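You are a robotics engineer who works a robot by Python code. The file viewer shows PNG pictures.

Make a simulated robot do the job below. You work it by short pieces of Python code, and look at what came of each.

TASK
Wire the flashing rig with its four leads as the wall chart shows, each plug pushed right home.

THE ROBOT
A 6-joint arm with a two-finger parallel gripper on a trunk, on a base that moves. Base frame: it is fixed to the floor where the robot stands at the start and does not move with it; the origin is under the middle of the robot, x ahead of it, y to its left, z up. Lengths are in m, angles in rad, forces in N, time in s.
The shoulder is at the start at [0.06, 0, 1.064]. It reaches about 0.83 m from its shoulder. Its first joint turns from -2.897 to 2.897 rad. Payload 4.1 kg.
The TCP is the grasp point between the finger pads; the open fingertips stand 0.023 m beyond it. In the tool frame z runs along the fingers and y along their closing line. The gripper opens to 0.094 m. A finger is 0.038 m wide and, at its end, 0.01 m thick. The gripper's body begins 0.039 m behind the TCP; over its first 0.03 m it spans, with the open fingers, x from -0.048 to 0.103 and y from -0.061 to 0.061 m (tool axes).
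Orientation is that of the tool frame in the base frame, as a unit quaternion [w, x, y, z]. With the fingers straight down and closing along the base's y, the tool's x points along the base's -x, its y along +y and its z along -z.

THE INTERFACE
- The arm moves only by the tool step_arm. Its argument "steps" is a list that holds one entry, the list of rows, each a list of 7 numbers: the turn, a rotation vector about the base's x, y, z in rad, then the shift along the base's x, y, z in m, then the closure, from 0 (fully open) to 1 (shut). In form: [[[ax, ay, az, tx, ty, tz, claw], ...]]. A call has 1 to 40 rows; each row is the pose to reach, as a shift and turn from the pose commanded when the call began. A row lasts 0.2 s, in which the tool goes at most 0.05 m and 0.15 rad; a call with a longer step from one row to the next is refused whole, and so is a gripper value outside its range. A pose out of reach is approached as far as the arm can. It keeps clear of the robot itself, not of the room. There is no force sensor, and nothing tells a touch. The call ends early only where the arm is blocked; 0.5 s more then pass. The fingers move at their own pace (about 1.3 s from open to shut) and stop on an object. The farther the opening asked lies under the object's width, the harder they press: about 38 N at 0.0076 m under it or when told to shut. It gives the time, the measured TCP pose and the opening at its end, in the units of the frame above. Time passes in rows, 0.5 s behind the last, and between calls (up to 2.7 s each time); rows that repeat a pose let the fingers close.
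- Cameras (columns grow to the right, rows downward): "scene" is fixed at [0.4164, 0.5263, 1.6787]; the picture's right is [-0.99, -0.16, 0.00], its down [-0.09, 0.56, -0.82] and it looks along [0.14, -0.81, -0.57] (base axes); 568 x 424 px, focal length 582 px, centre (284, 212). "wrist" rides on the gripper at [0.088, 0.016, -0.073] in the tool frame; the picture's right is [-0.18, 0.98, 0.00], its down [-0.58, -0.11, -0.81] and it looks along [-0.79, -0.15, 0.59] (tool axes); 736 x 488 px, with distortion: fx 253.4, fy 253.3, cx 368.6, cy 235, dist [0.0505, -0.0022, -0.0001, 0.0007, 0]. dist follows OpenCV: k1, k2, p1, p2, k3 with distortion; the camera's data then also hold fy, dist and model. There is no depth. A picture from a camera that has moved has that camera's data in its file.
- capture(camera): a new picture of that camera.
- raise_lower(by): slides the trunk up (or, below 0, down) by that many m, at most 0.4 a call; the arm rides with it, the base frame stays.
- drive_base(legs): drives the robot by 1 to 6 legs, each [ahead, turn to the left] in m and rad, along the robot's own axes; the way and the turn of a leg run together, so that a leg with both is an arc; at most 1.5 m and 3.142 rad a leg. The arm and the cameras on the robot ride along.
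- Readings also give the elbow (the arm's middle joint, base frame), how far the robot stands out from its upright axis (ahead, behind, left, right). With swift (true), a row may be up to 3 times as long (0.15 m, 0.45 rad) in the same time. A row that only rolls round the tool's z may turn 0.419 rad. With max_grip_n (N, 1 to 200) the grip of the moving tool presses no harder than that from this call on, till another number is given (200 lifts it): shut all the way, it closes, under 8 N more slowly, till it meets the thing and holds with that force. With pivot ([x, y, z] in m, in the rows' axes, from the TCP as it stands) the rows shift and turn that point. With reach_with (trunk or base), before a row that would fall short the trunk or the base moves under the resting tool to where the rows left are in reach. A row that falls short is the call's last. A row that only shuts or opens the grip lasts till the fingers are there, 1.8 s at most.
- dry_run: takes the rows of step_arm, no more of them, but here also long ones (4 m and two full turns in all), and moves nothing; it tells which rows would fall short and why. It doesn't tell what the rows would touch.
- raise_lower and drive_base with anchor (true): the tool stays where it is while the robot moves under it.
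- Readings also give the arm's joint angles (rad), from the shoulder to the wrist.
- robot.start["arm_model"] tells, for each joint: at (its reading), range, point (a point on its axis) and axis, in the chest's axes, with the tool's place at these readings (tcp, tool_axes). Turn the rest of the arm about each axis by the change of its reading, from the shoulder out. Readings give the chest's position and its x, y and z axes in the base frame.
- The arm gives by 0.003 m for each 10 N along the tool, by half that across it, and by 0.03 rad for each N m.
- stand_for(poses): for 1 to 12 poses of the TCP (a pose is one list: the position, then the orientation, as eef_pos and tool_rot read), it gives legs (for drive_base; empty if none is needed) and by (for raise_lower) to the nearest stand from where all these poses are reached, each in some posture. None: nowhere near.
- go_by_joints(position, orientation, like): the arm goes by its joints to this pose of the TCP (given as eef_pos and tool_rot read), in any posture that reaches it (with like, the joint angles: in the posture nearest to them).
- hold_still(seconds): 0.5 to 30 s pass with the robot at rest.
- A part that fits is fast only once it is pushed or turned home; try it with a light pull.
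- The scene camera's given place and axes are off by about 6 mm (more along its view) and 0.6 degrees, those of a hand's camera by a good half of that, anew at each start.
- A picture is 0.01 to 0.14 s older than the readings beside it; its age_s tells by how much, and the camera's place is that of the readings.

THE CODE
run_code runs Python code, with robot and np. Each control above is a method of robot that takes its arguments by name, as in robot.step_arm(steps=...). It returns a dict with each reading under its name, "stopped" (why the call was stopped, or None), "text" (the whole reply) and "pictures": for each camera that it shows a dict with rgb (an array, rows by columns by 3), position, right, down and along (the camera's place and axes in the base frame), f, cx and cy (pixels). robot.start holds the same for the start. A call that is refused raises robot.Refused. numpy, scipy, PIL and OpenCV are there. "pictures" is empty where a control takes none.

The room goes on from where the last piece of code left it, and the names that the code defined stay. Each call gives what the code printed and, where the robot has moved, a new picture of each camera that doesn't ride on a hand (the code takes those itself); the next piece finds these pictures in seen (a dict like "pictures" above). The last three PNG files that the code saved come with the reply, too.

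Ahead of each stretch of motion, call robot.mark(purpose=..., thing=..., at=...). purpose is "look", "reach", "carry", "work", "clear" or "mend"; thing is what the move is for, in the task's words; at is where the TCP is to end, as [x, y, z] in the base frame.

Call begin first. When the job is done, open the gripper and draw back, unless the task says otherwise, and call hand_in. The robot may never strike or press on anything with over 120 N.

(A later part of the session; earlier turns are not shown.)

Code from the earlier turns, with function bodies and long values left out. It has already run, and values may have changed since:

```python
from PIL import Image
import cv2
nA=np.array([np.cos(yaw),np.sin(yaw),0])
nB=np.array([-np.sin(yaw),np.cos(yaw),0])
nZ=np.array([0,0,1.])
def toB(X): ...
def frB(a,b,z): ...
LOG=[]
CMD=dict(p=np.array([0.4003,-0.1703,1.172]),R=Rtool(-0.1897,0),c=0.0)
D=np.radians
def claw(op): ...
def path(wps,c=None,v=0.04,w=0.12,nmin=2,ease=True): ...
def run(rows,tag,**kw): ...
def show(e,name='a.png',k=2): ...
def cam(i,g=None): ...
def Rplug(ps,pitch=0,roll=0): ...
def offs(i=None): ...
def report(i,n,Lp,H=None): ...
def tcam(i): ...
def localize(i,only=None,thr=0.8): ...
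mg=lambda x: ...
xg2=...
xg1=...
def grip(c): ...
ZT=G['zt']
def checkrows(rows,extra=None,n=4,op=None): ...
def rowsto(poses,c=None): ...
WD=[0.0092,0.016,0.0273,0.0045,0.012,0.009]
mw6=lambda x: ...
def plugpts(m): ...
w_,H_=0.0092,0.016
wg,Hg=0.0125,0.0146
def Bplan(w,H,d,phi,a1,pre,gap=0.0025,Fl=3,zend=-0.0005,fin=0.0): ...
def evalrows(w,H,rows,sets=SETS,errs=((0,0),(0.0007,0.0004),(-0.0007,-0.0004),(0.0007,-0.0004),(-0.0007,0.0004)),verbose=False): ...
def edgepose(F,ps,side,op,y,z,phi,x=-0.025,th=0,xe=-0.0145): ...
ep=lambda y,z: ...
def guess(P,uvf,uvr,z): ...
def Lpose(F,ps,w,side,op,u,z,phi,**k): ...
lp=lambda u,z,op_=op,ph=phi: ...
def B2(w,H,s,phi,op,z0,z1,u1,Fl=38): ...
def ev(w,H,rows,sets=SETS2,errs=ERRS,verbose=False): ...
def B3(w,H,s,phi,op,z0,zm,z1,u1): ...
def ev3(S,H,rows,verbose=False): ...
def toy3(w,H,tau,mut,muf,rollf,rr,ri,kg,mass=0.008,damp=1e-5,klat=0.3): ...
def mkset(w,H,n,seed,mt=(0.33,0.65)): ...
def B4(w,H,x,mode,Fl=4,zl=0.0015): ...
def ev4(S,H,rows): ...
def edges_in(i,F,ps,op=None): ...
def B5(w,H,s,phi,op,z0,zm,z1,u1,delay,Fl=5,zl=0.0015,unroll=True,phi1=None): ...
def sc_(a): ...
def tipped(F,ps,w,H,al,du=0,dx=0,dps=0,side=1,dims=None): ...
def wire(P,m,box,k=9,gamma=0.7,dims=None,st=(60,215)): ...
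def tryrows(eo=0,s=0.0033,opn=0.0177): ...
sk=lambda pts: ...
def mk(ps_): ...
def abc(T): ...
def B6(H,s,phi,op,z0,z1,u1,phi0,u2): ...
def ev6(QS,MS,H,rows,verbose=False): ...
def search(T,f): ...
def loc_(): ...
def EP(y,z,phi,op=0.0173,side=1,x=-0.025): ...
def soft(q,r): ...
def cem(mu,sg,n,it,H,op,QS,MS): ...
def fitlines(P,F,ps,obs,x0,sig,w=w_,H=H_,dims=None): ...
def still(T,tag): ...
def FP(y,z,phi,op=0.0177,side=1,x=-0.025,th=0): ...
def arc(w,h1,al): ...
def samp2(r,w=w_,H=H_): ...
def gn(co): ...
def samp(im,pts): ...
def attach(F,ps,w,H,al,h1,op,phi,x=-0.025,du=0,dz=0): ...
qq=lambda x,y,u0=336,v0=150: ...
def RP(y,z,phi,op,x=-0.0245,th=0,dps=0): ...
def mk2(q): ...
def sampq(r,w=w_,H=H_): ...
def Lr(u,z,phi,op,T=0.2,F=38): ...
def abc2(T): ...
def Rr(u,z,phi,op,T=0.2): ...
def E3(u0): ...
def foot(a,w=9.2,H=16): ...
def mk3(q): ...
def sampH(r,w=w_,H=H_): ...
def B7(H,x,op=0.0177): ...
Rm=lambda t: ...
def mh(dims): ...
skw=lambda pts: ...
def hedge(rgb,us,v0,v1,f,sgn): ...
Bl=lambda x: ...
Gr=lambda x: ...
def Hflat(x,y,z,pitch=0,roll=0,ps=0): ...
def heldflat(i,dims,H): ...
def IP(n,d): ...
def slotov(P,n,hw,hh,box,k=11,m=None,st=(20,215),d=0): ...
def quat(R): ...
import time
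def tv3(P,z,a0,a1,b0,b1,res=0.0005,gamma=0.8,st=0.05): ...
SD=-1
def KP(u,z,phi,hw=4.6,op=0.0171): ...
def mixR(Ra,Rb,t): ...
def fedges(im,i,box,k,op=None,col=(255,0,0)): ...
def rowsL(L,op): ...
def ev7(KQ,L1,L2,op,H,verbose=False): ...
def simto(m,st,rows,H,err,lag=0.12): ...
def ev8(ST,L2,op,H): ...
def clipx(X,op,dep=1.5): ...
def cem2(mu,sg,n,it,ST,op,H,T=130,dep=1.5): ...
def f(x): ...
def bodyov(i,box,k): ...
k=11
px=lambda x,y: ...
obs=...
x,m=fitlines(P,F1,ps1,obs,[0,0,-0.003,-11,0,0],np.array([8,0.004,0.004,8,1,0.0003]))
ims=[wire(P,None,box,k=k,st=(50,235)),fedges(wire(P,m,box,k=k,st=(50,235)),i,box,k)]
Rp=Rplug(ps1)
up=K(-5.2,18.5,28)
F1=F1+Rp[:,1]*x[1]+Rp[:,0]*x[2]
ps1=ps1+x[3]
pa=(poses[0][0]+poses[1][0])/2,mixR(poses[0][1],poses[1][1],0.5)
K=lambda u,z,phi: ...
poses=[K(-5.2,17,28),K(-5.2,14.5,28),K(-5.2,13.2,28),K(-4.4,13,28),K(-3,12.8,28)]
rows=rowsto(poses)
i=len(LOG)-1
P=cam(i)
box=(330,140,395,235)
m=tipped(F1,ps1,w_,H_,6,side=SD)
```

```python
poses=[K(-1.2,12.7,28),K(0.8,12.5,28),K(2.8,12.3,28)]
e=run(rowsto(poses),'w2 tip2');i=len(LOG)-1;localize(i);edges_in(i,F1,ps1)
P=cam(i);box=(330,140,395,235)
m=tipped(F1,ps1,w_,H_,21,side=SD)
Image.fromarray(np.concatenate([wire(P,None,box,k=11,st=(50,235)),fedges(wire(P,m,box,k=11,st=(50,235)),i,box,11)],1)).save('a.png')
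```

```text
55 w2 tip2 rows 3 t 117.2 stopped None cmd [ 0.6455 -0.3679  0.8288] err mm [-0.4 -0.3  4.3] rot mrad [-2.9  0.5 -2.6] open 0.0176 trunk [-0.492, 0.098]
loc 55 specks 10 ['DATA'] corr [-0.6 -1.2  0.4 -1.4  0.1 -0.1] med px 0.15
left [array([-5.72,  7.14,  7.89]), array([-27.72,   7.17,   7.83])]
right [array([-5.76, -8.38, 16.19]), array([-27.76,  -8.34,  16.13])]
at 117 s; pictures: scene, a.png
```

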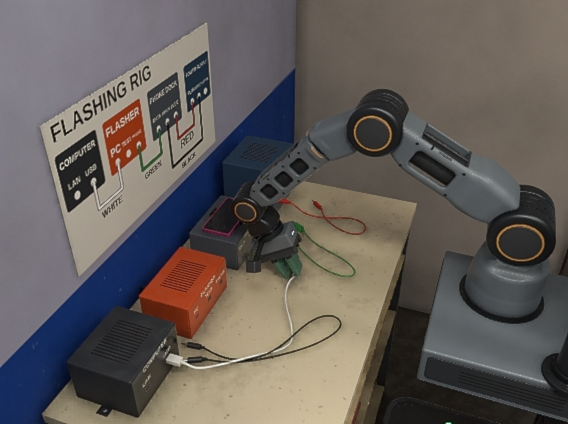

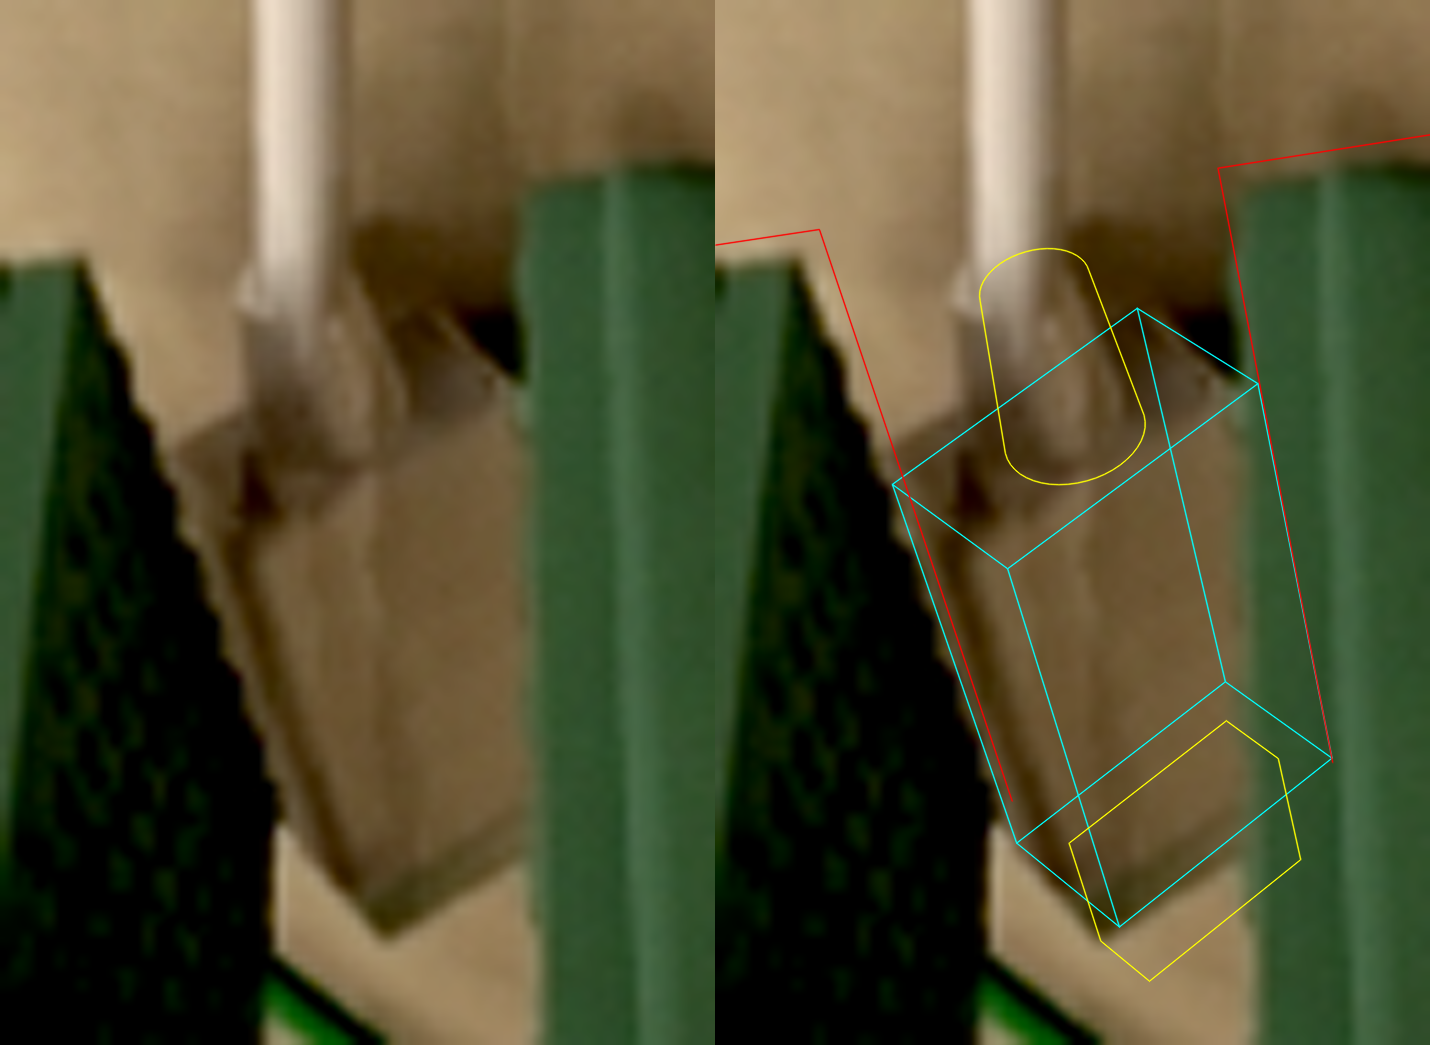

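```python
L2m=[(5.5,11.6,27.5),(8.0,10.4,24.5),(10.7,9.6,20.5),(12.1,9.3,17)]
e=run(rowsto([K(*l) for l in L2m]),'w2 tip3');i=len(LOG)-1;localize(i);edges_in(i,F1,ps1)
P=cam(i);box=(330,140,395,240)
m=tipped(F1,ps1,w_,H_,73,du=-0.002,side=SD)
Image.fromarray(np.concatenate([wire(P,None,box,k=10,st=(50,235)),fedges(wire(P,m,box,k=10,st=(50,235)),i,box,10)],1)).save('a.png')
```

```text
56 w2 tip3 rows 4 t 118.4 stopped None cmd [ 0.6328 -0.3696  0.829 ] err mm [-1.5 -1.2  1.8] rot mrad [-2.1 -2.3 -0.5] open 0.017 trunk [-0.492, 0.098]
loc 56 specks 10 [] corr [-0.4 -0.8  2.1 -0.1 -0.5 -0.5] med px 0.16
left [array([-5.55, -0.97,  4.59]), array([-27.54,  -1.02,   4.56])]
right [array([ -5.51, -17.23,   9.56]), array([-27.51, -17.28,   9.53])]
at 118 s; pictures: scene, a.png
```

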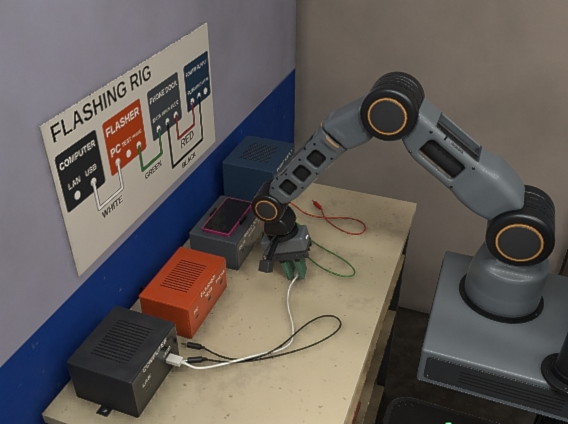

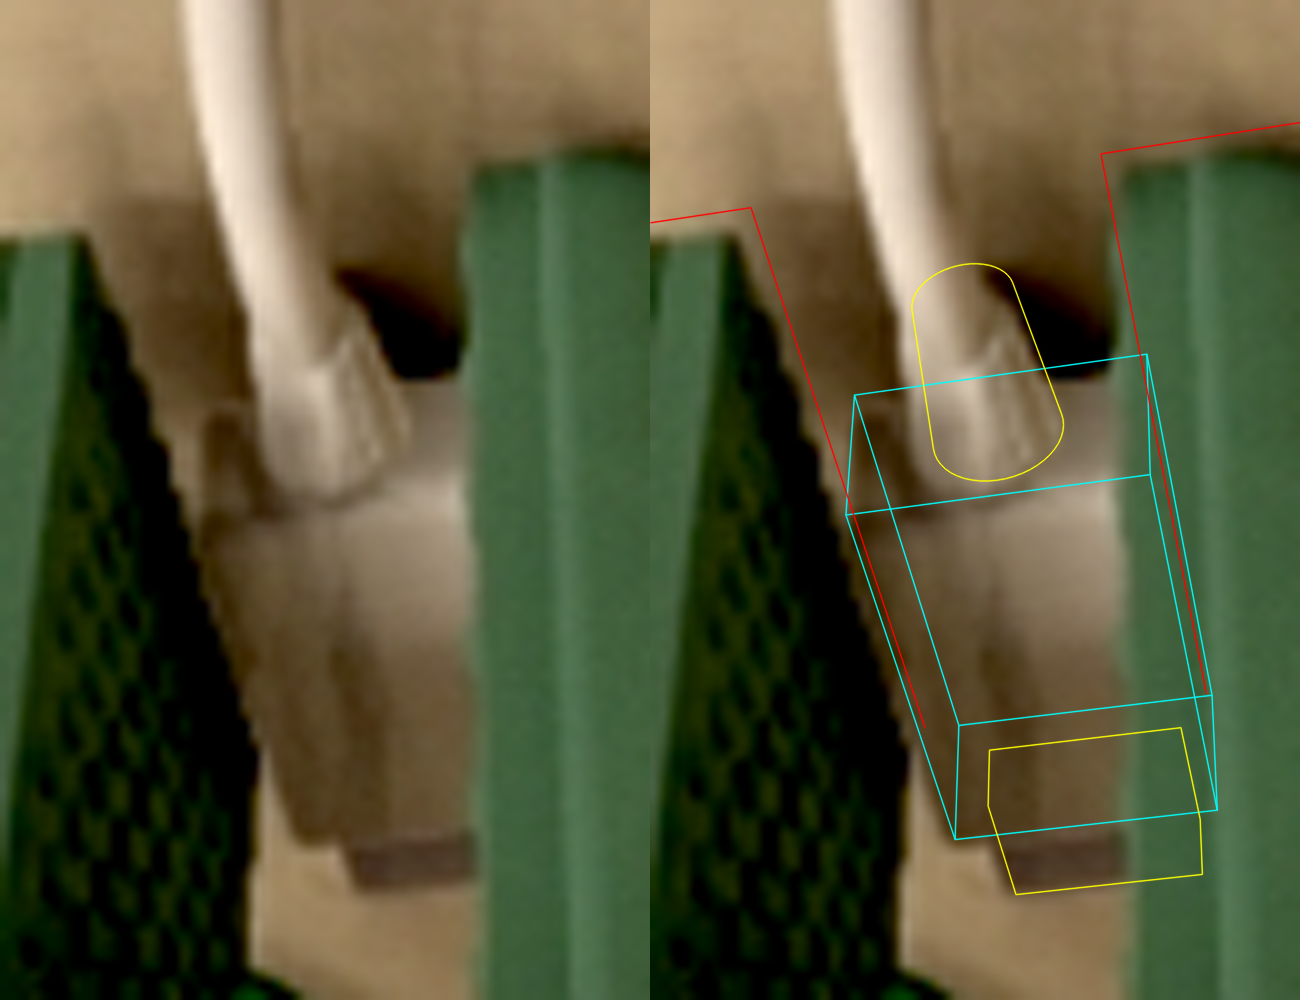

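```python
robot.mark(purpose='reach',thing='white lead, free plug',at=[float(x) for x in CMD['p']])
e=run([grip(1.0)(),grip(1.0)()],'grip w2');i=len(LOG)-1
box=(335,160,390,240);k=11
def hm(x,dims=WD): return mh(dims)(x)
ims=[wire(tcam(42),hm([0.0256,0,-0.0228,-0.4,0.7,0]),box,k=k,st=(40,215)),wire(tcam(i),None,box,k=k,st=(40,215)),wire(tcam(i),hm([0.0256,0,-0.0228,-0.4,0.7,0]),box,k=k,st=(40,215))]
Image.fromarray(np.concatenate(ims,1)).save('a.png')
```

```text
57 grip w2 rows 2 t 119.6 stopped None cmd [ 0.6328 -0.3696  0.829 ] err mm [-1.3 -1.3  1.8] rot mrad [-2.1 -2.3 -0.5] open 0.0159 trunk [-0.492, 0.098]
at 120 s; pictures: scene, a.png
```

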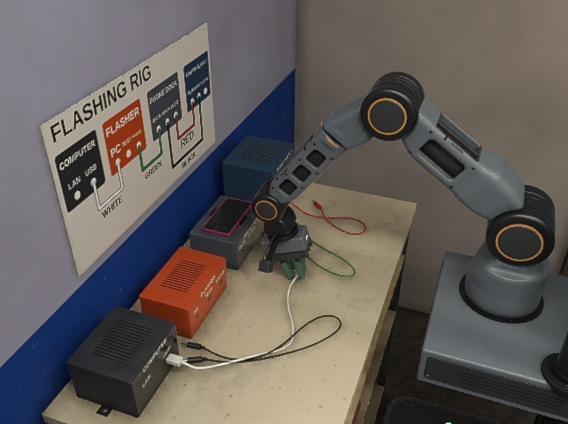

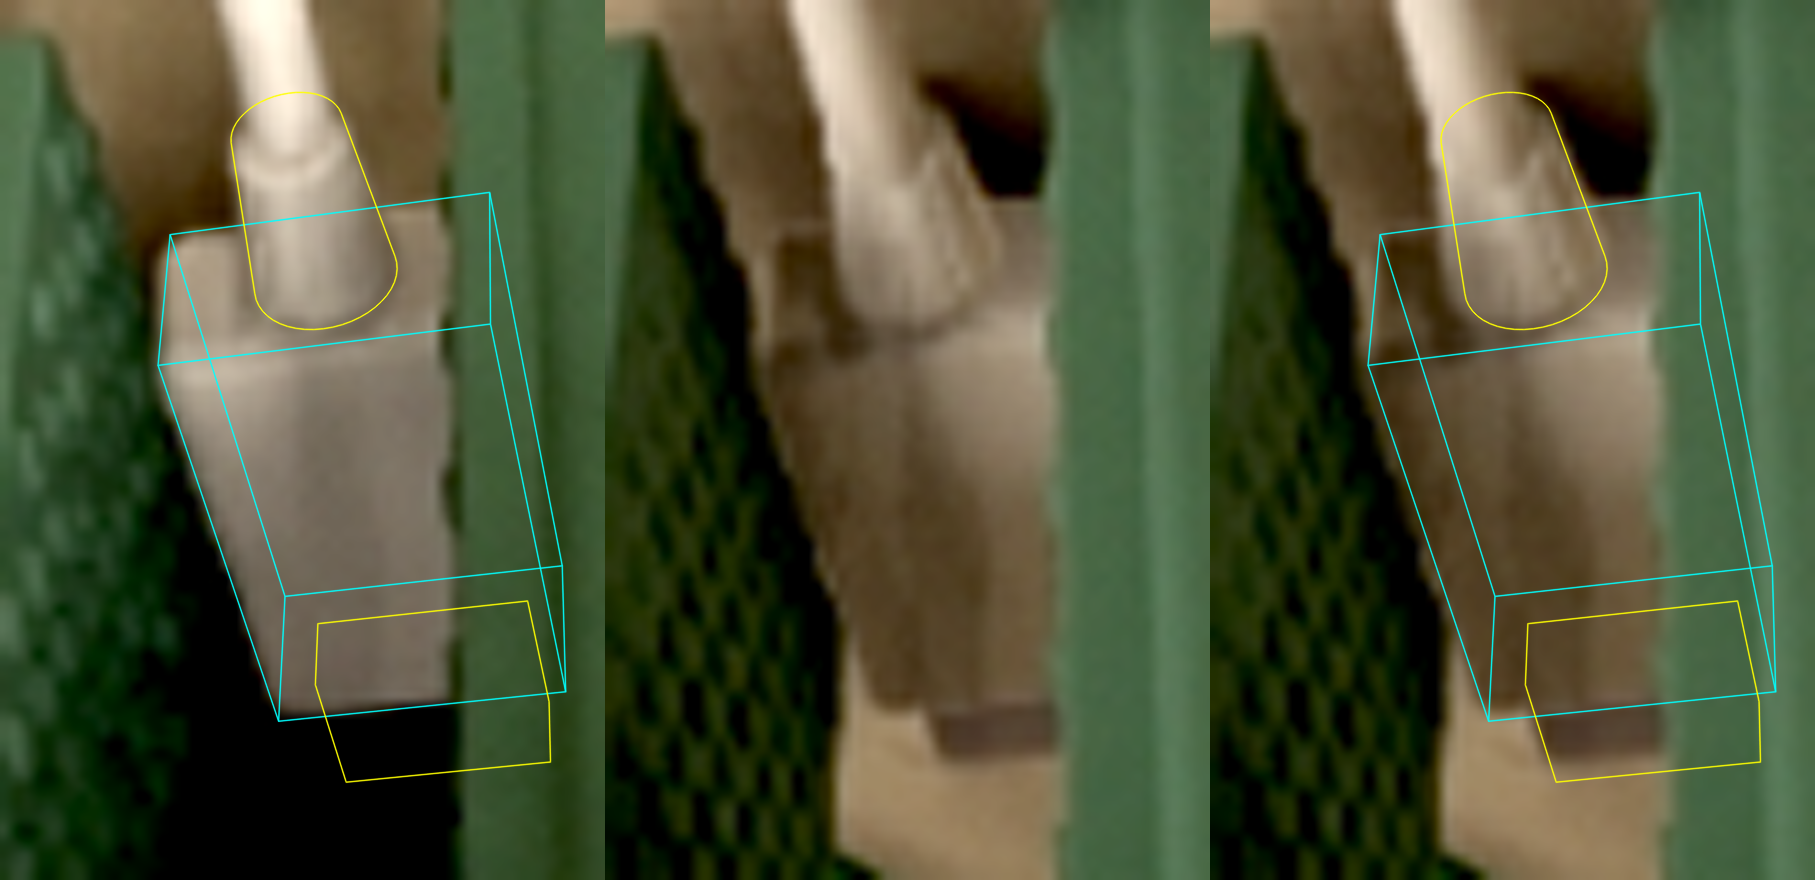

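```python
H=Hflat(0.0248,0,0.0229,-0.4,0.5);dS=nB*0.0001;o=(frB(-0.0005,-0.0015,0),np.eye(3))
p0=CMD['p'].copy();R0=CMD['R'].copy();tgt=IP('PC',0.0145);pre=IP('PC',0.04)
wps=[(p0+nZ*0.025,mixR(R0,tgt[1],0.05)),(frB(0.665,-0.26,0.872),mixR(R0,tgt[1],0.62)),pre,tgt]
rows=path(wps,v=0.035,w=0.13);checkrows(rows,op=0.016);print(len(rows));print(np.round([toB(CMD['p']+r_[3:6]) for r_ in rows],3))
print(robot.dry_run(steps=[[[float(x) for x in r_] for r_ in rows]])['text'][:200])
robot.mark(purpose='carry',thing='white lead plug to FLASHER PC',at=[float(x) for x in tgt[0]])
e=run(rows,'PC 14');i=len(LOG)-1;localize(i,['PC','TEST','PHONE','DATA']);report(i,'PC',0.009,H)
show(e);box=(335,160,400,260)
Image.fromarray(np.concatenate([wire(cam(i),None,box,k=9,st=(20,215)),slotov(cam(i),'PC',0.00715,0.0034,box,k=9,m=heldflat(i,WD,H))],1)).save('b.png')
```

```text
clearance mm [(('fingers', 'bench'), 11.8), (('fingers', 'flash'), 19.5), (('rail', 'flash'), 20.5), (('block', 'flash'), 22.4)]
16
[[ 0.633 -0.37   0.84 ]
 [ 0.633 -0.369  0.855]
 [ 0.634 -0.364  0.86 ]
 [ 0.638 -0.354  0.864]
 [ 0.642 -0.339  0.867]
 [ 0.647 -0.322  0.869]
 [ 0.653 -0.302  0.871]
 [ 0.659 -0.282  0.872]
 [ 0.664 -0.263  0.872]
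 [ 0.668 -0.241  0.871]
 [ 0.671 -0.212  0.869]
 [ 0.675 -0.182  0.867]
 [ 0.681 -0.158  0.865]
 [ 0.694 -0.146  0.864]
 [ 0.713 -0.145  0.864]
 [ 0.721 -0.145  0.864]]
every row is in reach
58 PC 14 rows 16 t 123.2 stopped None cmd [ 0.721  -0.1453  0.8639] err mm [-1.7 -1.5 -1.3] rot mrad [ 2.   0.4 -5.2] open 0.0159 trunk [-0.492, 0.098]
loc 58 specks 6 ['PHONE', 'DATA'] corr [ 1.8  0.7  3.4 -0.1  0.6  1.1] med px 0.17
view 58 shoulder-sock mm [-15.74   0.99   0.32] tip-sock [-6.74  0.92  0.31] roll,pitch(down+),yaw [ 0.2  0.1 -0.1] | tool-cmd [-1.7  -0.73  0.37] [ 3.5  1.7 -1.7]
at 123 s; pictures: scene, a.png, b.png
```

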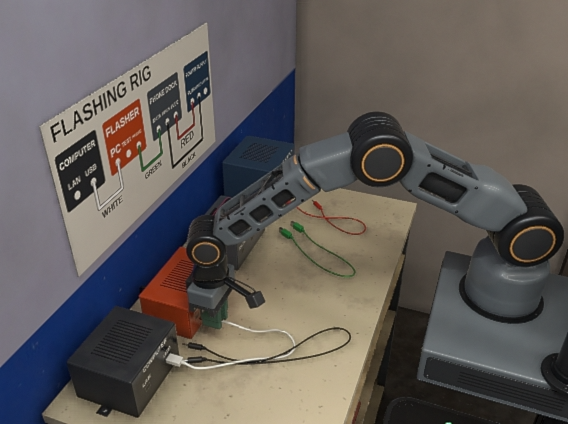

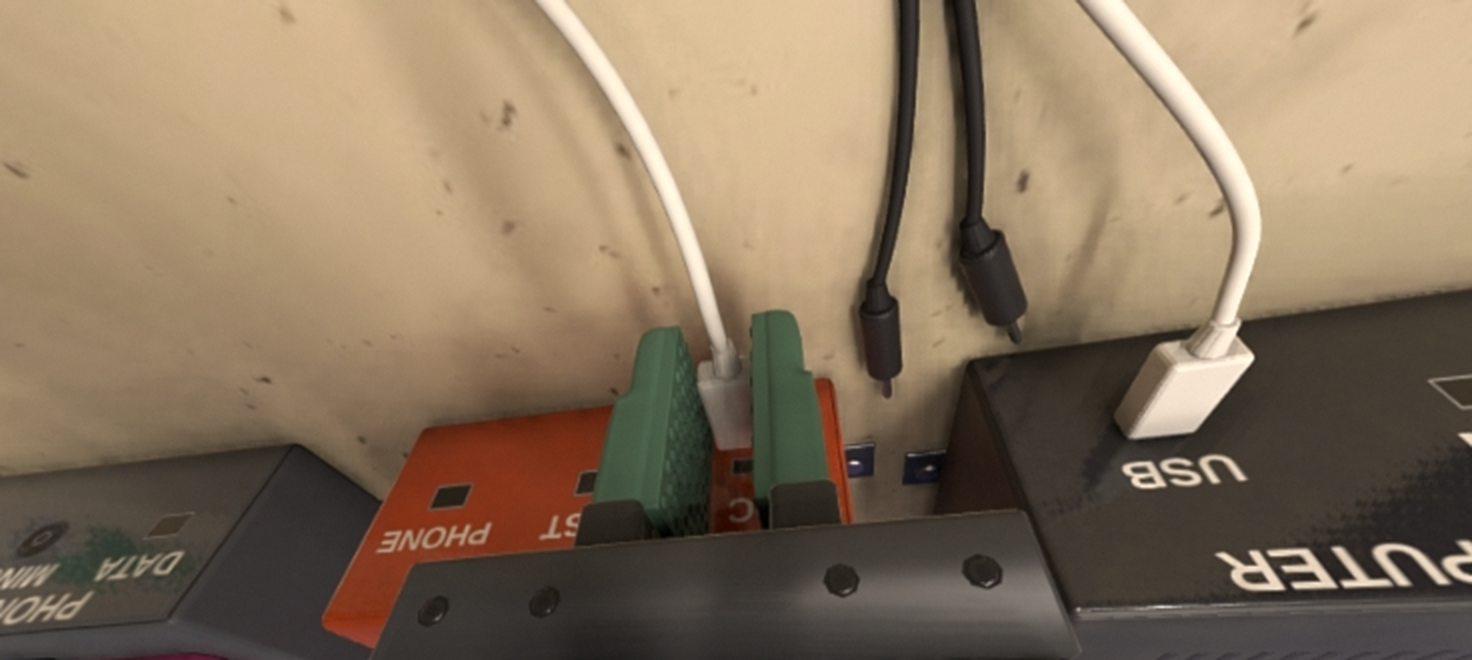

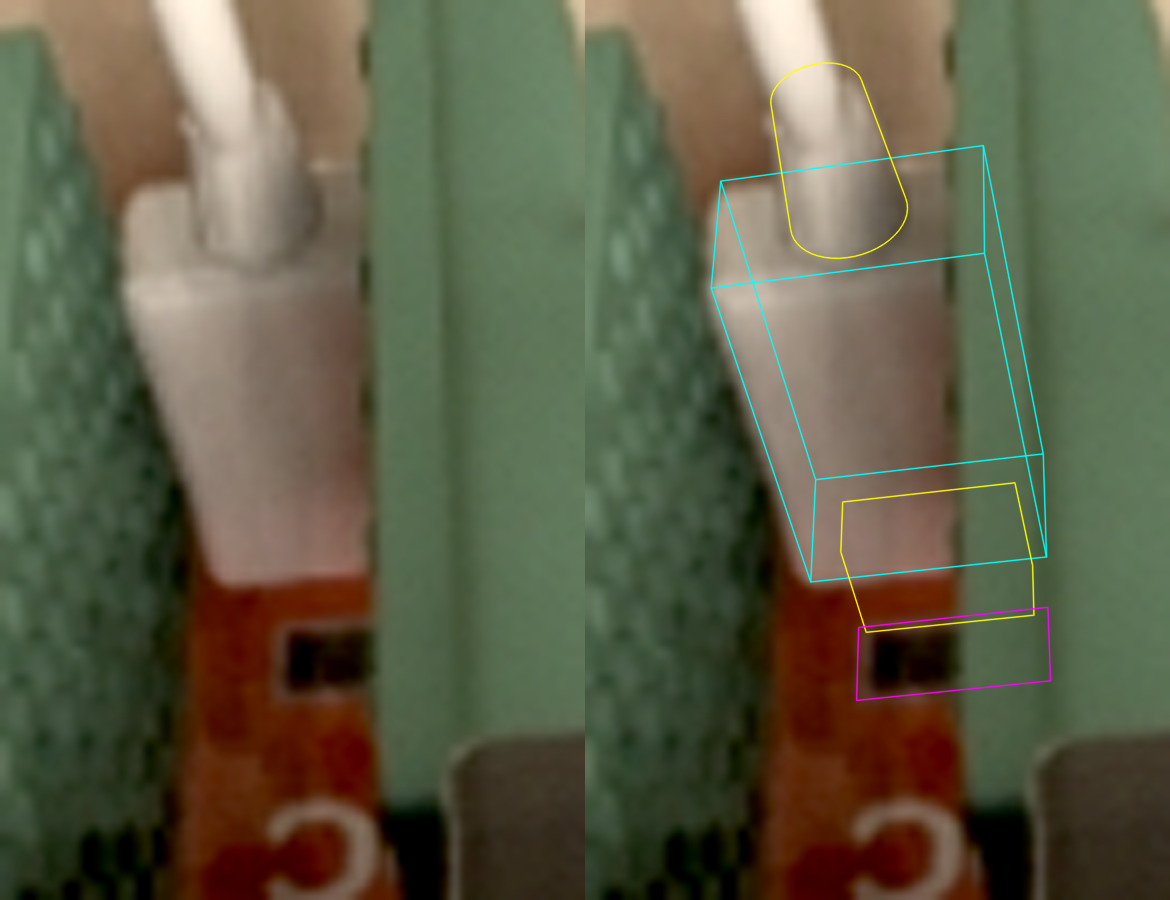

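```python
o=offs(58);dS=nB*0.00025
robot.mark(purpose='work',thing='white lead plug into FLASHER PC',at=[float(x) for x in IP('PC',0)[0]])
rows=rowsto([IP('PC',d) for d in (0.0135,0.011,0.009,0.0065,0.004)]);checkrows(rows,op=0.016)
e=run(rows,'w2 feed');i=len(LOG)-1;localize(i,['PHONE','DATA']);report(i,'PC',0.009,H)
Image.fromarray(np.concatenate([wire(cam(i),None,box,k=9,st=(20,215)),slotov(cam(i),'PC',0.00715,0.0034,box,k=9,m=heldflat(i,WD,H))],1)).save('b.png')
```

```text
clearance mm [(('fingers', 'flash'), 7.8), (('rail', 'flash'), 15.2), (('rail', 'comp'), 20.2), (('block', 'flash'), 22.1)]
59 w2 feed rows 5 t 124.5 stopped None cmd [ 0.7327 -0.146   0.8635] err mm [-2.6 -1.4 -0.3] rot mrad [ 5.   8.1 -4.9] open 0.0159 trunk [-0.492, 0.098]
loc 59 specks 7 ['PHONE', 'DATA'] corr [-0.6  0.4 -1.3 -0.3  0.3 -0. ] med px 0.11
view 59 shoulder-sock mm [-5.11 -0.03 -1.32] tip-sock [ 3.89 -0.11 -1.39] roll,pitch(down+),yaw [ 0.05  0.44 -0.27] | tool-cmd [-2.63 -0.93 -0.76] [ 4.5  9.3 -6.4]
at 124 s; pictures: scene, b.png
```

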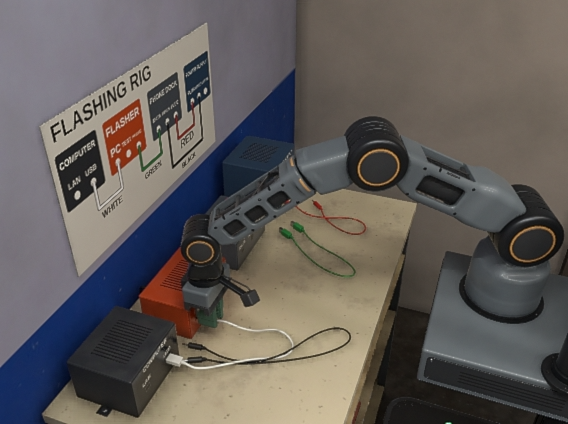

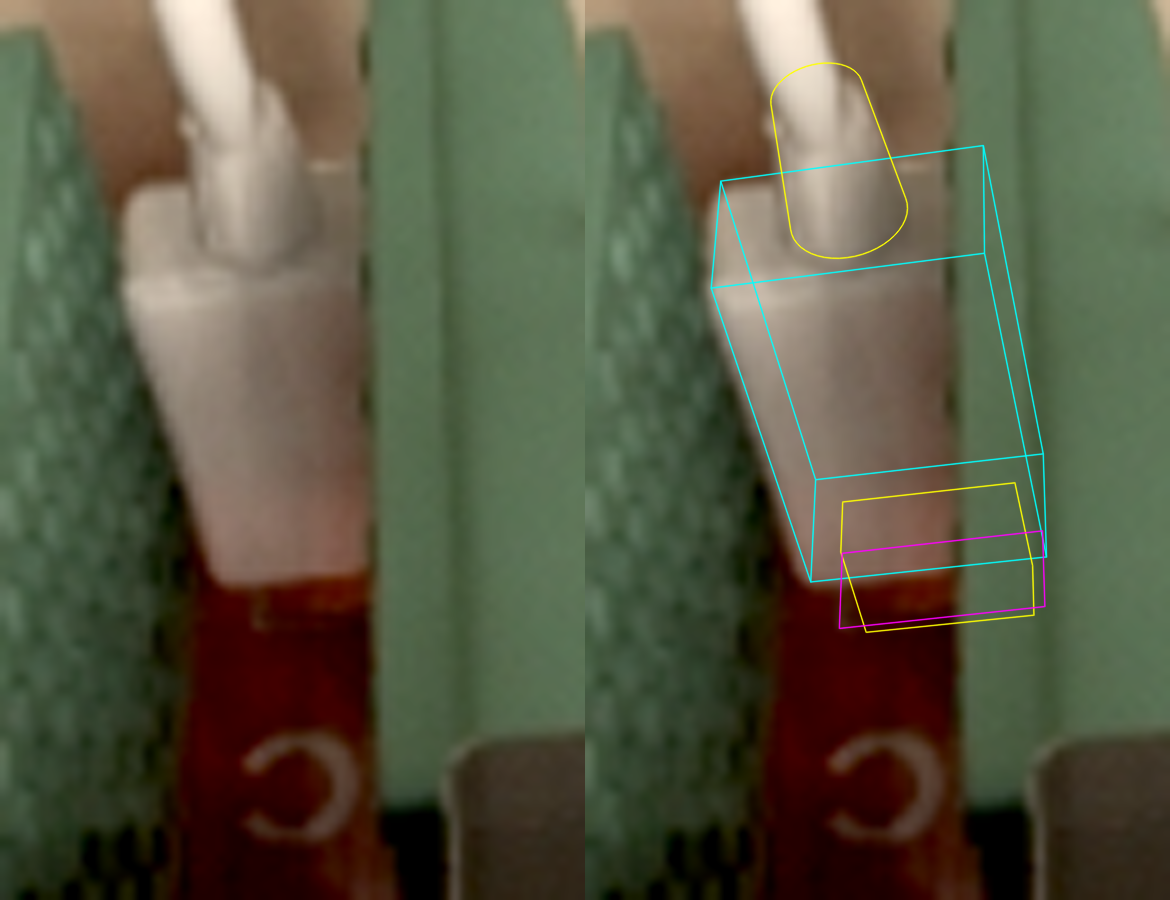

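```python
dS=nB*0.00025+nZ*0.0004
rows=rowsto([IP('PC',d) for d in (0.0015,-0.001,-0.0035,-0.0055,-0.0068)]);checkrows(rows,op=0.016)
e=run(rows,'w2 push');i=len(LOG)-1;localize(i,['PHONE','DATA']);report(i,'PC',0.009,H)
Image.fromarray(np.concatenate([wire(cam(i),None,box,k=9,st=(20,215)),slotov(cam(i),'PC',0.00715,0.0034,box,k=9,m=heldflat(i,WD,H))],1)).save('b.png')
```

```text
clearance mm [(('fingers', 'flash'), -3.0), (('rail', 'flash'), 15.5), (('rail', 'comp'), 20.1), (('block', 'flash'), 22.5)]
60 w2 push rows 5 t 125.8 stopped None cmd [ 0.7435 -0.146   0.8639] err mm [-6.7 -0.7 -1.1] rot mrad [ 4.  20.1 -3. ] open 0.0159 trunk [-0.492, 0.098]
loc 60 specks 6 ['PHONE', 'DATA'] corr [-1.2  0.2 -2.1  0.1  0.1  0.3] med px 0.13
view 60 shoulder-sock mm [ 1.32  0.25 -1.26] tip-sock [10.32  0.16 -1.41] roll,pitch(down+),yaw [-0.06  1.01 -0.24] | tool-cmd [-6.77 -0.57 -0.86] [ 2.5 19.3 -6. ]
at 126 s; pictures: scene, b.png
```

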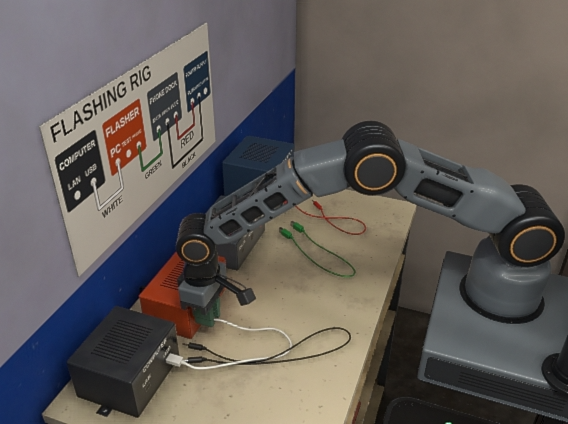

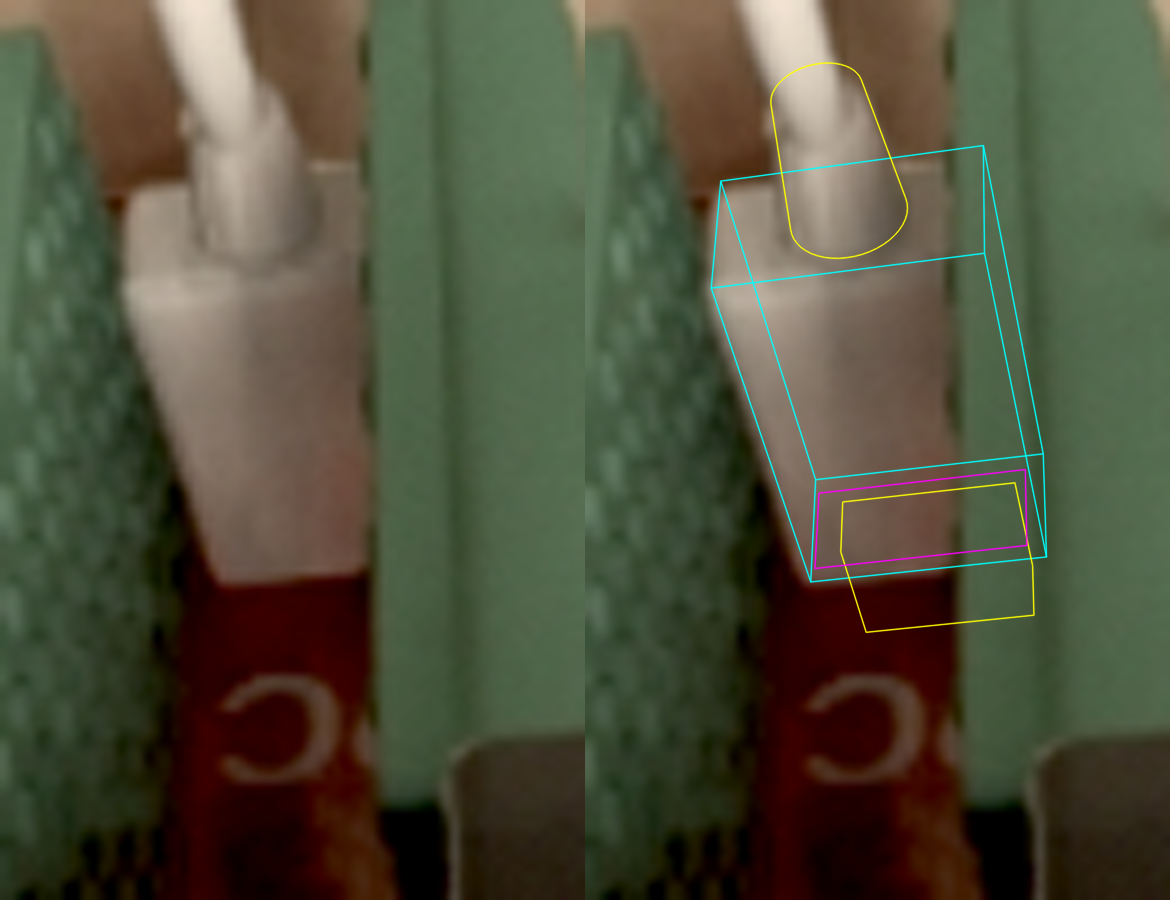

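```python
rows=rowsto([IP('PC',d) for d in (-0.008,-0.0088)])
e=run(rows,'w2 home');i=len(LOG)-1;localize(i,['PHONE','DATA']);report(i,'PC',0.009,H)
def shiftpx(i,j,box):
    g=lambda k_:cv2.cvtColor(LOG[k_]['P']['rgb'][box[1]:box[3],box[0]:box[2]],cv2.COLOR_RGB2GRAY).astype(np.float32)
    W=np.eye(2,3,dtype=np.float32);cc,W=cv2.findTransformECC(g(i),g(j),W,cv2.MOTION_TRANSLATION,(3,100,1e-5),None,3);return np.round(W[:,2],2),round(cc,3)
print('label shift',shiftpx(59,60,(357,232,374,262)),shiftpx(60,i,(357,228,374,255)),'plug',shiftpx(60,i,(347,170,372,200)))
print('w1 ref',shiftpx(44,45,(357,230,374,255)),shiftpx(45,46,(357,230,374,255)),shiftpx(46,47,(357,230,374,255)))
```

```text
61 w2 home rows 2 t 126.2 stopped None cmd [ 0.7455 -0.146   0.8639] err mm [-8.7 -0.7 -1. ] rot mrad [ 3.8 22.1 -5.2] open 0.0159 trunk [-0.492, 0.098]
loc 61 specks 7 ['PHONE', 'DATA'] corr [-1.1  0.8 -1.  -1.  -0.5  0.1] med px 0.17
view 61 shoulder-sock mm [ 1.31  0.28 -1.12] tip-sock [10.3   0.19 -1.3 ] roll,pitch(down+),yaw [-0.02  1.14 -0.28] | tool-cmd [-8.73 -0.53 -0.67] [ 3.3 21.6 -6.7]
label shift (array([5.34, 0.21], dtype=float32), 0.665) (array([-0.06, -0.05], dtype=float32), 0.996) plug (array([-0.03,  0.  ], dtype=float32), 0.999)
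w1 ref (array([-1.44, -4.16], dtype=float32), 0.958) (array([-0.18, -0.61], dtype=float32), 0.992) (array([0.27, 0.49], dtype=float32), 0.982)
at 126 s; pictures: scene
```

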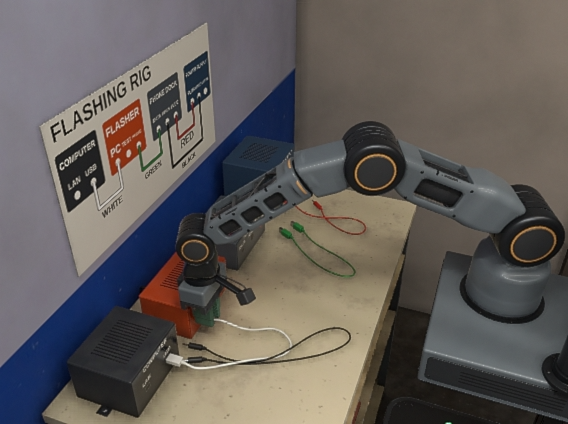

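```python
rows=rowsto([IP('PC',d) for d in (-0.0045,-0.001,0.0007)])
e=run(rows,'w2 pull');i=len(LOG)-1;localize(i,['PHONE','DATA']);report(i,'PC',0.009,H)
print(shiftpx(61,i,(357,228,374,255)))
S=dict(cam('S'),rgb=LOG[i]['S']['rgb'])
Image.fromarray(tv3(S,ZT+0.005,0.42,0.80,-0.80,0.0,res=0.0005)).save('a.png')
print(np.round(xg1,4),np.round(xg2,4),wg,Hg)
```

```text
62 w2 pull rows 3 t 127.1 stopped None cmd [ 0.736  -0.146   0.8639] err mm [ 0.4 -0.8 -1.5] rot mrad [ 5.5  2.1 -4.9] open 0.0159 trunk [-0.492, 0.098]
loc 62 specks 8 ['PHONE'] corr [ 0.7  0.7 -1.4 -0.3 -0.   0.2] med px 0.23
view 62 shoulder-sock mm [ 1.22  0.28 -1.08] tip-sock [10.22  0.19 -1.09] roll,pitch(down+),yaw [ 0.22  0.07 -0.28] | tool-cmd [ 0.24 -0.67 -1.08] [ 7.3  3.  -6.6]
(array([0.23, 0.43], dtype=float32), 0.969)
[  0.7121  -0.5138   0.0077 -27.2409  -0.1906  -0.0611   0.0123   0.014    0.027 ] [  0.6941  -0.5493   0.0075 -26.6998  -1.0967   1.8134   0.0128   0.0136   0.0274] 0.0125 0.0146
at 127 s; pictures: scene, a.png
```

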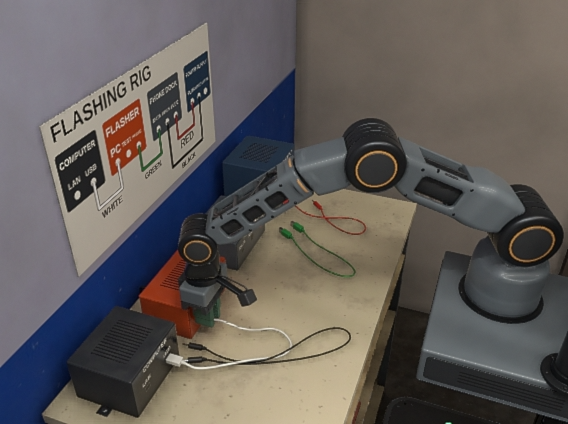

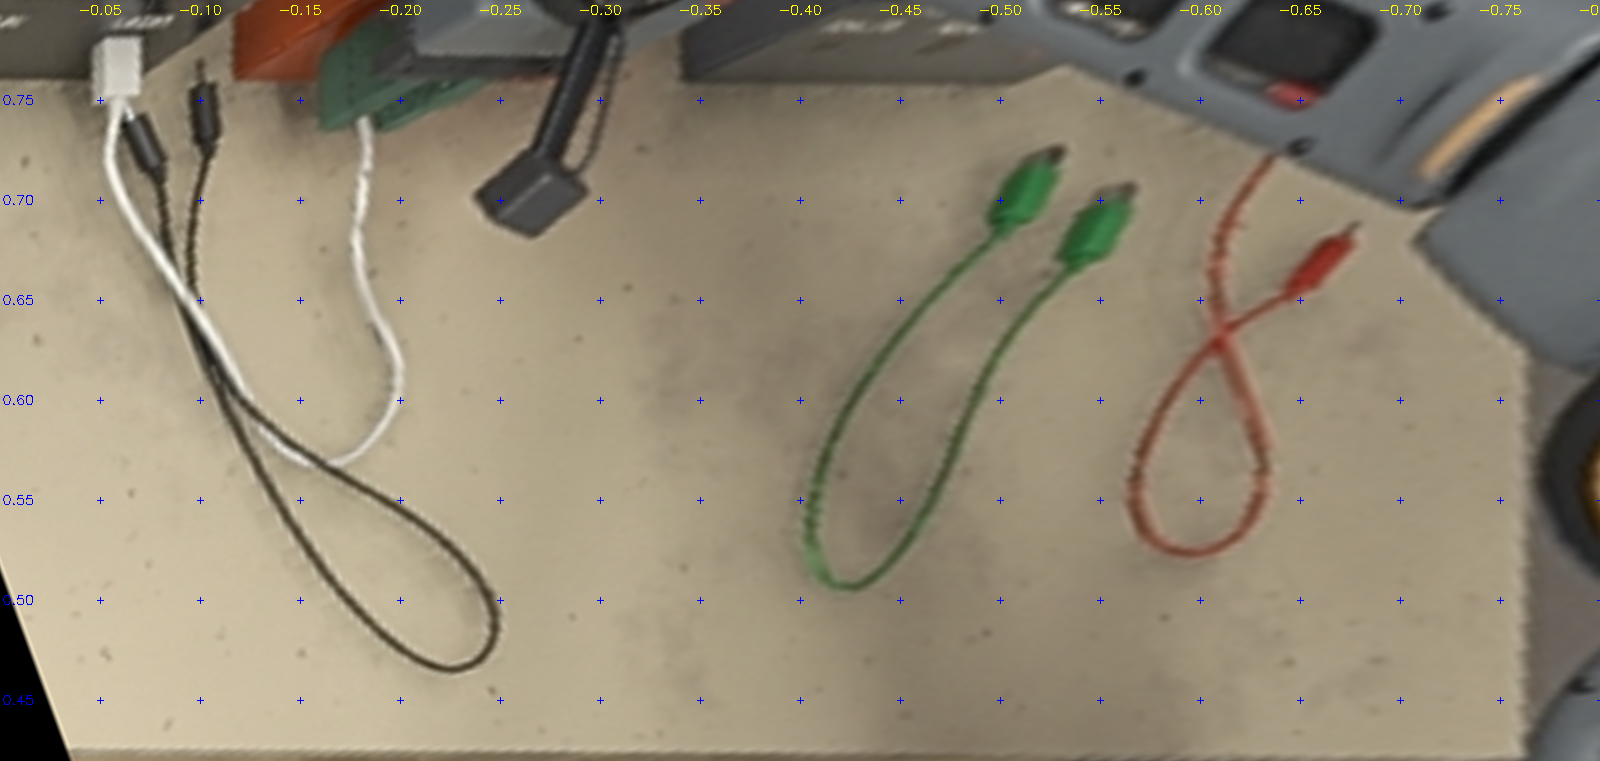

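```python
r=np.random.default_rng(11)
def mkset(n,w,H):
    out=[]
    for _ in range(n):
        q=sampH(r,w,H);q.update(mut=r.uniform(0.33,0.9),er=(r.normal(-0.0003,0.0006),r.normal(0,0.0005)),eo=r.normal(-0.0001,0.0002),rf=r.choice([0,0,0,0.0003]));out.append((q,mk3(q)))
    return out
def Lg(x,H):
    s,z0,p0,u1,z1,p1,u2,z2,p2,u3,z3,p3,op=x
    K_=np.array([(-s,z0,p0),(u1,z1,p1),(u2,z2,p2),(u3,z3,p3)])
    return [(-s,1000*H+1,p0),tuple(K_[0]),tuple((2*K_[0]+K_[1])/3),tuple((K_[0]+2*K_[1])/3),tuple(K_[1]),tuple((K_[1]+K_[2])/2),tuple(K_[2]),tuple(K_[3]),tuple(K_[3])+(0.3,)]
def evg(SET,x,H,verbose=False):
    sc_=[];op=x[-1]*1e-3
    for q,m in SET:
        rows=rowsL(Lg(x,H),op+q['eo']);r_=rows[-1];rows+=[(r_[0],r_[1],r_[2],0.005,0.3,30)]
        a=simto(m,None,rows,H,q['er'])[0];rel=a[-1,0]+a[-1,6];held_=a[-1,5]>1000*H-1.2
        # depth of the plug centre behind the fingertips
        dep=-((a[-1,1]-1000*q['w']/2-1000*(r_[0]+q['er'][0]))*np.sin(D(a[-1,6]))-(a[-1,2]-a[-1,7])*np.cos(D(a[-1,6])))
        v=(1 if abs(rel-90)<14 else 0.6 if abs(rel-90)<30 else 0)*held_*(1 if dep>-2 else 0.5)-0.03*max(a[:,4].max()-5,0);sc_.append(v)
        if verbose: print(round(v,2),round(q['mut'],2),round(q['muf'],2),np.round(a[:,0]).astype(int).tolist(),'rel',round(rel),'op',round(a[-1,5],1),'dep',round(dep,1),'lag',np.round(a[:,4].max(),1))
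    return np.mean(sc_)
def clipg(X):
    X=np.atleast_2d(X).copy()
    for j in(1,4,7,10): X[:,j+1]=np.minimum(np.minimum(X[:,j+1],29),np.degrees(np.arcsin(np.clip((X[:,j]+1.2)/(X[:,-1]+10.2),0,1))))
    X[:,0]=np.clip(X[:,0],3.8,7);return X
def cemg(mu,sg,n,it,SET,H,T=125):
    t0=time.time()
    for k in range(it):
        X=mu+sg*r.normal(0,1,(n,len(mu)));X[0]=mu;X=clipg(X)
        S_=np.array([evg(SET,x,H) for x in X]);j=np.argsort(-S_)[:max(4,n//4)]
        mu=X[j].mean(0);sg=0.7*sg+0.3*X[j].std(0)*1.2;print(round(S_[0],2),round(S_.mean(),2),round(S_.max(),2),np.round(mu,1).tolist())
        if time.time()-t0>T: break
    return mu,sg
SG=mkset(24,wg,Hg);mug=np.array([4.5,11.6,26,3,11.2,26,8,9.5,22,11.5,8.5,16,17.2])
print(evg(SG,mug,Hg,True))
mug,sgg=cemg(mug,np.array([.7,.5,2,1.2,.8,2.5,1.5,1,3,1.5,1,4,.6]),20,6,SG,Hg)
```

```text
1.0 0.89 1.23 [0, 3, 12, 23, 34, 45, 58, 59, 60] rel 76 op 16.1 dep 2.7 lag 3.5
1.0 0.73 0.86 [0, 2, 11, 22, 33, 44, 58, 62, 65] rel 81 op 15.7 dep 2.6 lag 4.2
0.6 0.35 1.37 [0, 2, 10, 20, 31, 54, 52, 56, 58] rel 74 op 16.3 dep 2.6 lag 3.0
1.0 0.71 1.3 [0, 3, 12, 23, 33, 45, 56, 57, 60] rel 76 op 16.1 dep 2.8 lag 3.1
0.6 0.68 0.9 [0, 2, 11, 22, 33, 45, 57, 58, 60] rel 76 op 16.2 dep 3.5 lag 4.0
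0.6 0.79 1.43 [0, 3, 12, 24, 35, 47, 62, 58, 59] rel 75 op 17.0 dep 3.3 lag 4.1
0.6 0.89 1.29 [0, 3, 13, 24, 35, 47, 61, 59, 59] rel 75 op 17.0 dep 3.4 lag 4.0
0.6 0.79 1.15 [0, 3, 13, 23, 34, 46, 60, 57, 58] rel 74 op 16.8 dep 3.2 lag 3.4
-0.07 0.36 0.81 [0, 0, 0, 0, 0, 5, 19, 31, 12] rel 29 op 10.2 dep -5.6 lag 7.3
1.0 0.68 0.83 [0, 3, 13, 24, 35, 46, 64, 62, 66] rel 82 op 15.7 dep 2.3 lag 3.3
0.6 0.43 1.35 [0, 3, 12, 22, 32, 49, 55, 58, 60] rel 76 op 16.3 dep 2.3 lag 2.9
0.6 0.79 0.8 [0, 3, 13, 24, 35, 46, 60, 56, 58] rel 74 op 16.9 dep 2.9 lag 3.1
0.6 0.46 1.17 [0, 3, 12, 23, 34, 52, 51, 56, 57] rel 73 op 17.3 dep 3.2 lag 3.7
0.6 0.85 0.98 [0, 3, 12, 22, 33, 45, 58, 56, 57] rel 73 op 17.1 dep 3.4 lag 3.6
1.0 0.45 1.36 [0, 2, 11, 22, 33, 55, 53, 60, 61] rel 77 op 16.1 dep 4.3 lag 4.7
0.6 0.57 1.33 [0, 3, 13, 24, 35, 47, 54, 57, 57] rel 73 op 17.1 dep 3.0 lag 3.4
0.6 0.68 1.02 [0, 3, 12, 23, 34, 46, 51, 57, 58] rel 74 op 17.0 dep 3.4 lag 3.8
0.6 0.42 1.08 [0, 3, 12, 23, 34, 52, 55, 58, 59] rel 75 op 17.1 dep 3.1 lag 3.9
1.0 0.34 1.42 [0, 2, 11, 22, 33, 47, 54, 60, 63] rel 79 op 16.0 dep 3.9 lag 4.3
1.0 0.45 1.37 [0, 2, 11, 22, 33, 57, 52, 59, 61] rel 77 op 16.4 dep 3.8 lag 4.7
0.6 0.69 1.48 [0, 3, 12, 23, 34, 46, 61, 55, 55] rel 71 op 17.4 dep 3.3 lag 3.4
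0.6 0.68 1.14 [0, 3, 13, 24, 35, 46, 67, 57, 57] rel 73 op 16.9 dep 3.5 lag 3.4
0.6 0.81 1.29 [0, 2, 11, 22, 33, 45, 59, 56, 57] rel 73 op 17.4 dep 3.2 lag 4.2
0.6 0.48 1.31 [0, 3, 11, 22, 32, 44, 55, 58, 59] rel 75 op 16.6 dep 2.5 lag 3.6
0.6887915431098007
0.69 0.66 0.85 [4.8, 11.7, 26.9, 3.2, 11.2, 25.5, 8.4, 9.3, 21.1, 11.3, 9.2, 17.4, 16.6]
0.91 0.75 0.93 [4.8, 11.4, 27.6, 3.1, 10.9, 24.4, 8.5, 9.7, 21.3, 11.4, 8.4, 15.9, 16.4]
0.94 0.82 0.96 [4.7, 11.4, 27.7, 3.2, 11.4, 24.8, 7.5, 9.4, 20.4, 11.4, 8.3, 13.8, 16.4]
0.96 0.83 0.96 [4.6, 11.3, 27.4, 3.4, 11.2, 25.0, 7.6, 9.0, 19.8, 11.0, 8.3, 12.3, 16.4]
0.91 0.86 1.0 [4.7, 11.7, 26.7, 3.3, 11.3, 23.9, 7.7, 9.0, 19.4, 10.6, 7.8, 15.2, 16.6]
0.96 0.91 1.0 [4.4, 11.7, 26.5, 3.1, 11.1, 24.9, 8.2, 9.7, 20.8, 10.6, 7.0, 14.4, 16.7]
at 127 s; pictures: none, as the robot has not moved
```

```python
F1=frB(xg1[0],xg1[1],ZT+0.0075);ps1=float(xg1[3]);SD=1;o=(frB(-0.0007,-0.0012,0),np.eye(3))
tgt=FP(1.6,27,27,op=0.024,side=SD);up=FP(1.6,55,27,op=0.024,side=SD)
p0=CMD['p'].copy();R0=CMD['R'].copy();c_open=claw(0.024)
save=dict(CMD);CMD['c']=c_open
wps=[(p0+nZ*0.022-nA*0.006,R0),(frB(0.70,-0.22,0.90),mixR(R0,tgt[1],0.2)),(frB(0.683,-0.44,0.892),mixR(R0,tgt[1],0.85)),up,tgt]
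rows=path(wps,v=0.042,w=0.12)
g2pts=plugpts(mg(xg2));checkrows(rows,extra={'g2':(g2pts,0)},op=0.024,n=6);CMD.update(save)
print(len(rows));print(robot.dry_run(steps=[[[float(x) for x in r_] for r_ in rows]])['text'][:200])
robot.mark(purpose='clear',thing='white lead plug in FLASHER PC',at=[float(x) for x in wps[0][0]])
e=run([grip(c_open)()],'w2 release')
assert e['r']['opening']>0.021
robot.mark(purpose='reach',thing='green lead, first plug',at=[float(x) for x in tgt[0]])
e=run(rows,'to g1');i=len(LOG)-1;localize(i);edges_in(i,F1,ps1)
show(e);GD=[0.0125,0.0146,0.0273,0.008,0.0116,0.012]
P=cam(i);box=(320,125,400,235);m=tipped(F1,ps1,wg,Hg,0,dims=GD)
Image.fromarray(np.concatenate([wire(P,None,box,k=9,st=(10,215)),fedges(wire(P,m,box,k=9,st=(10,215)),i,box,9)],1)).save('b.png')
```

```text
clearance mm [(('fingers', 'g2'), 4.3), (('fingers', 'flash'), 7.4), (('fingers', 'bench'), 11.6), (('rail', 'comp'), 24.6), (('rail', 'flash'), 29.2), (('block', 'flash'), 36.2)]
13
every row is in reach
63 w2 release rows 1 t 127.8 stopped None cmd [ 0.736  -0.146   0.8639] err mm [-0.5 -0.9  0.4] rot mrad [ 5.7  0.1 -2.9] open 0.0239 trunk [-0.492, 0.098]
64 to g1 rows 13 t 130.9 stopped None cmd [ 0.6817 -0.5186  0.8428] err mm [-1.1 -2.5  0.5] rot mrad [ 0.6  2.6 -2. ] open 0.0239 trunk [-0.492, 0.098]
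loc 64 specks 12 ['DATA', 'dkMINUS', 'dkPLUS'] corr [ 0.   0.2  0.2 -0.   0.6  0.3] med px 0.07
left [array([-6.49,  1.1 , 27.36]), array([-28.49,   1.12,  27.41])]
right [array([ -6.54, -20.2 ,  16.51]), array([-28.54, -20.17,  16.56])]
at 131 s; pictures: scene, a.png, b.png
```

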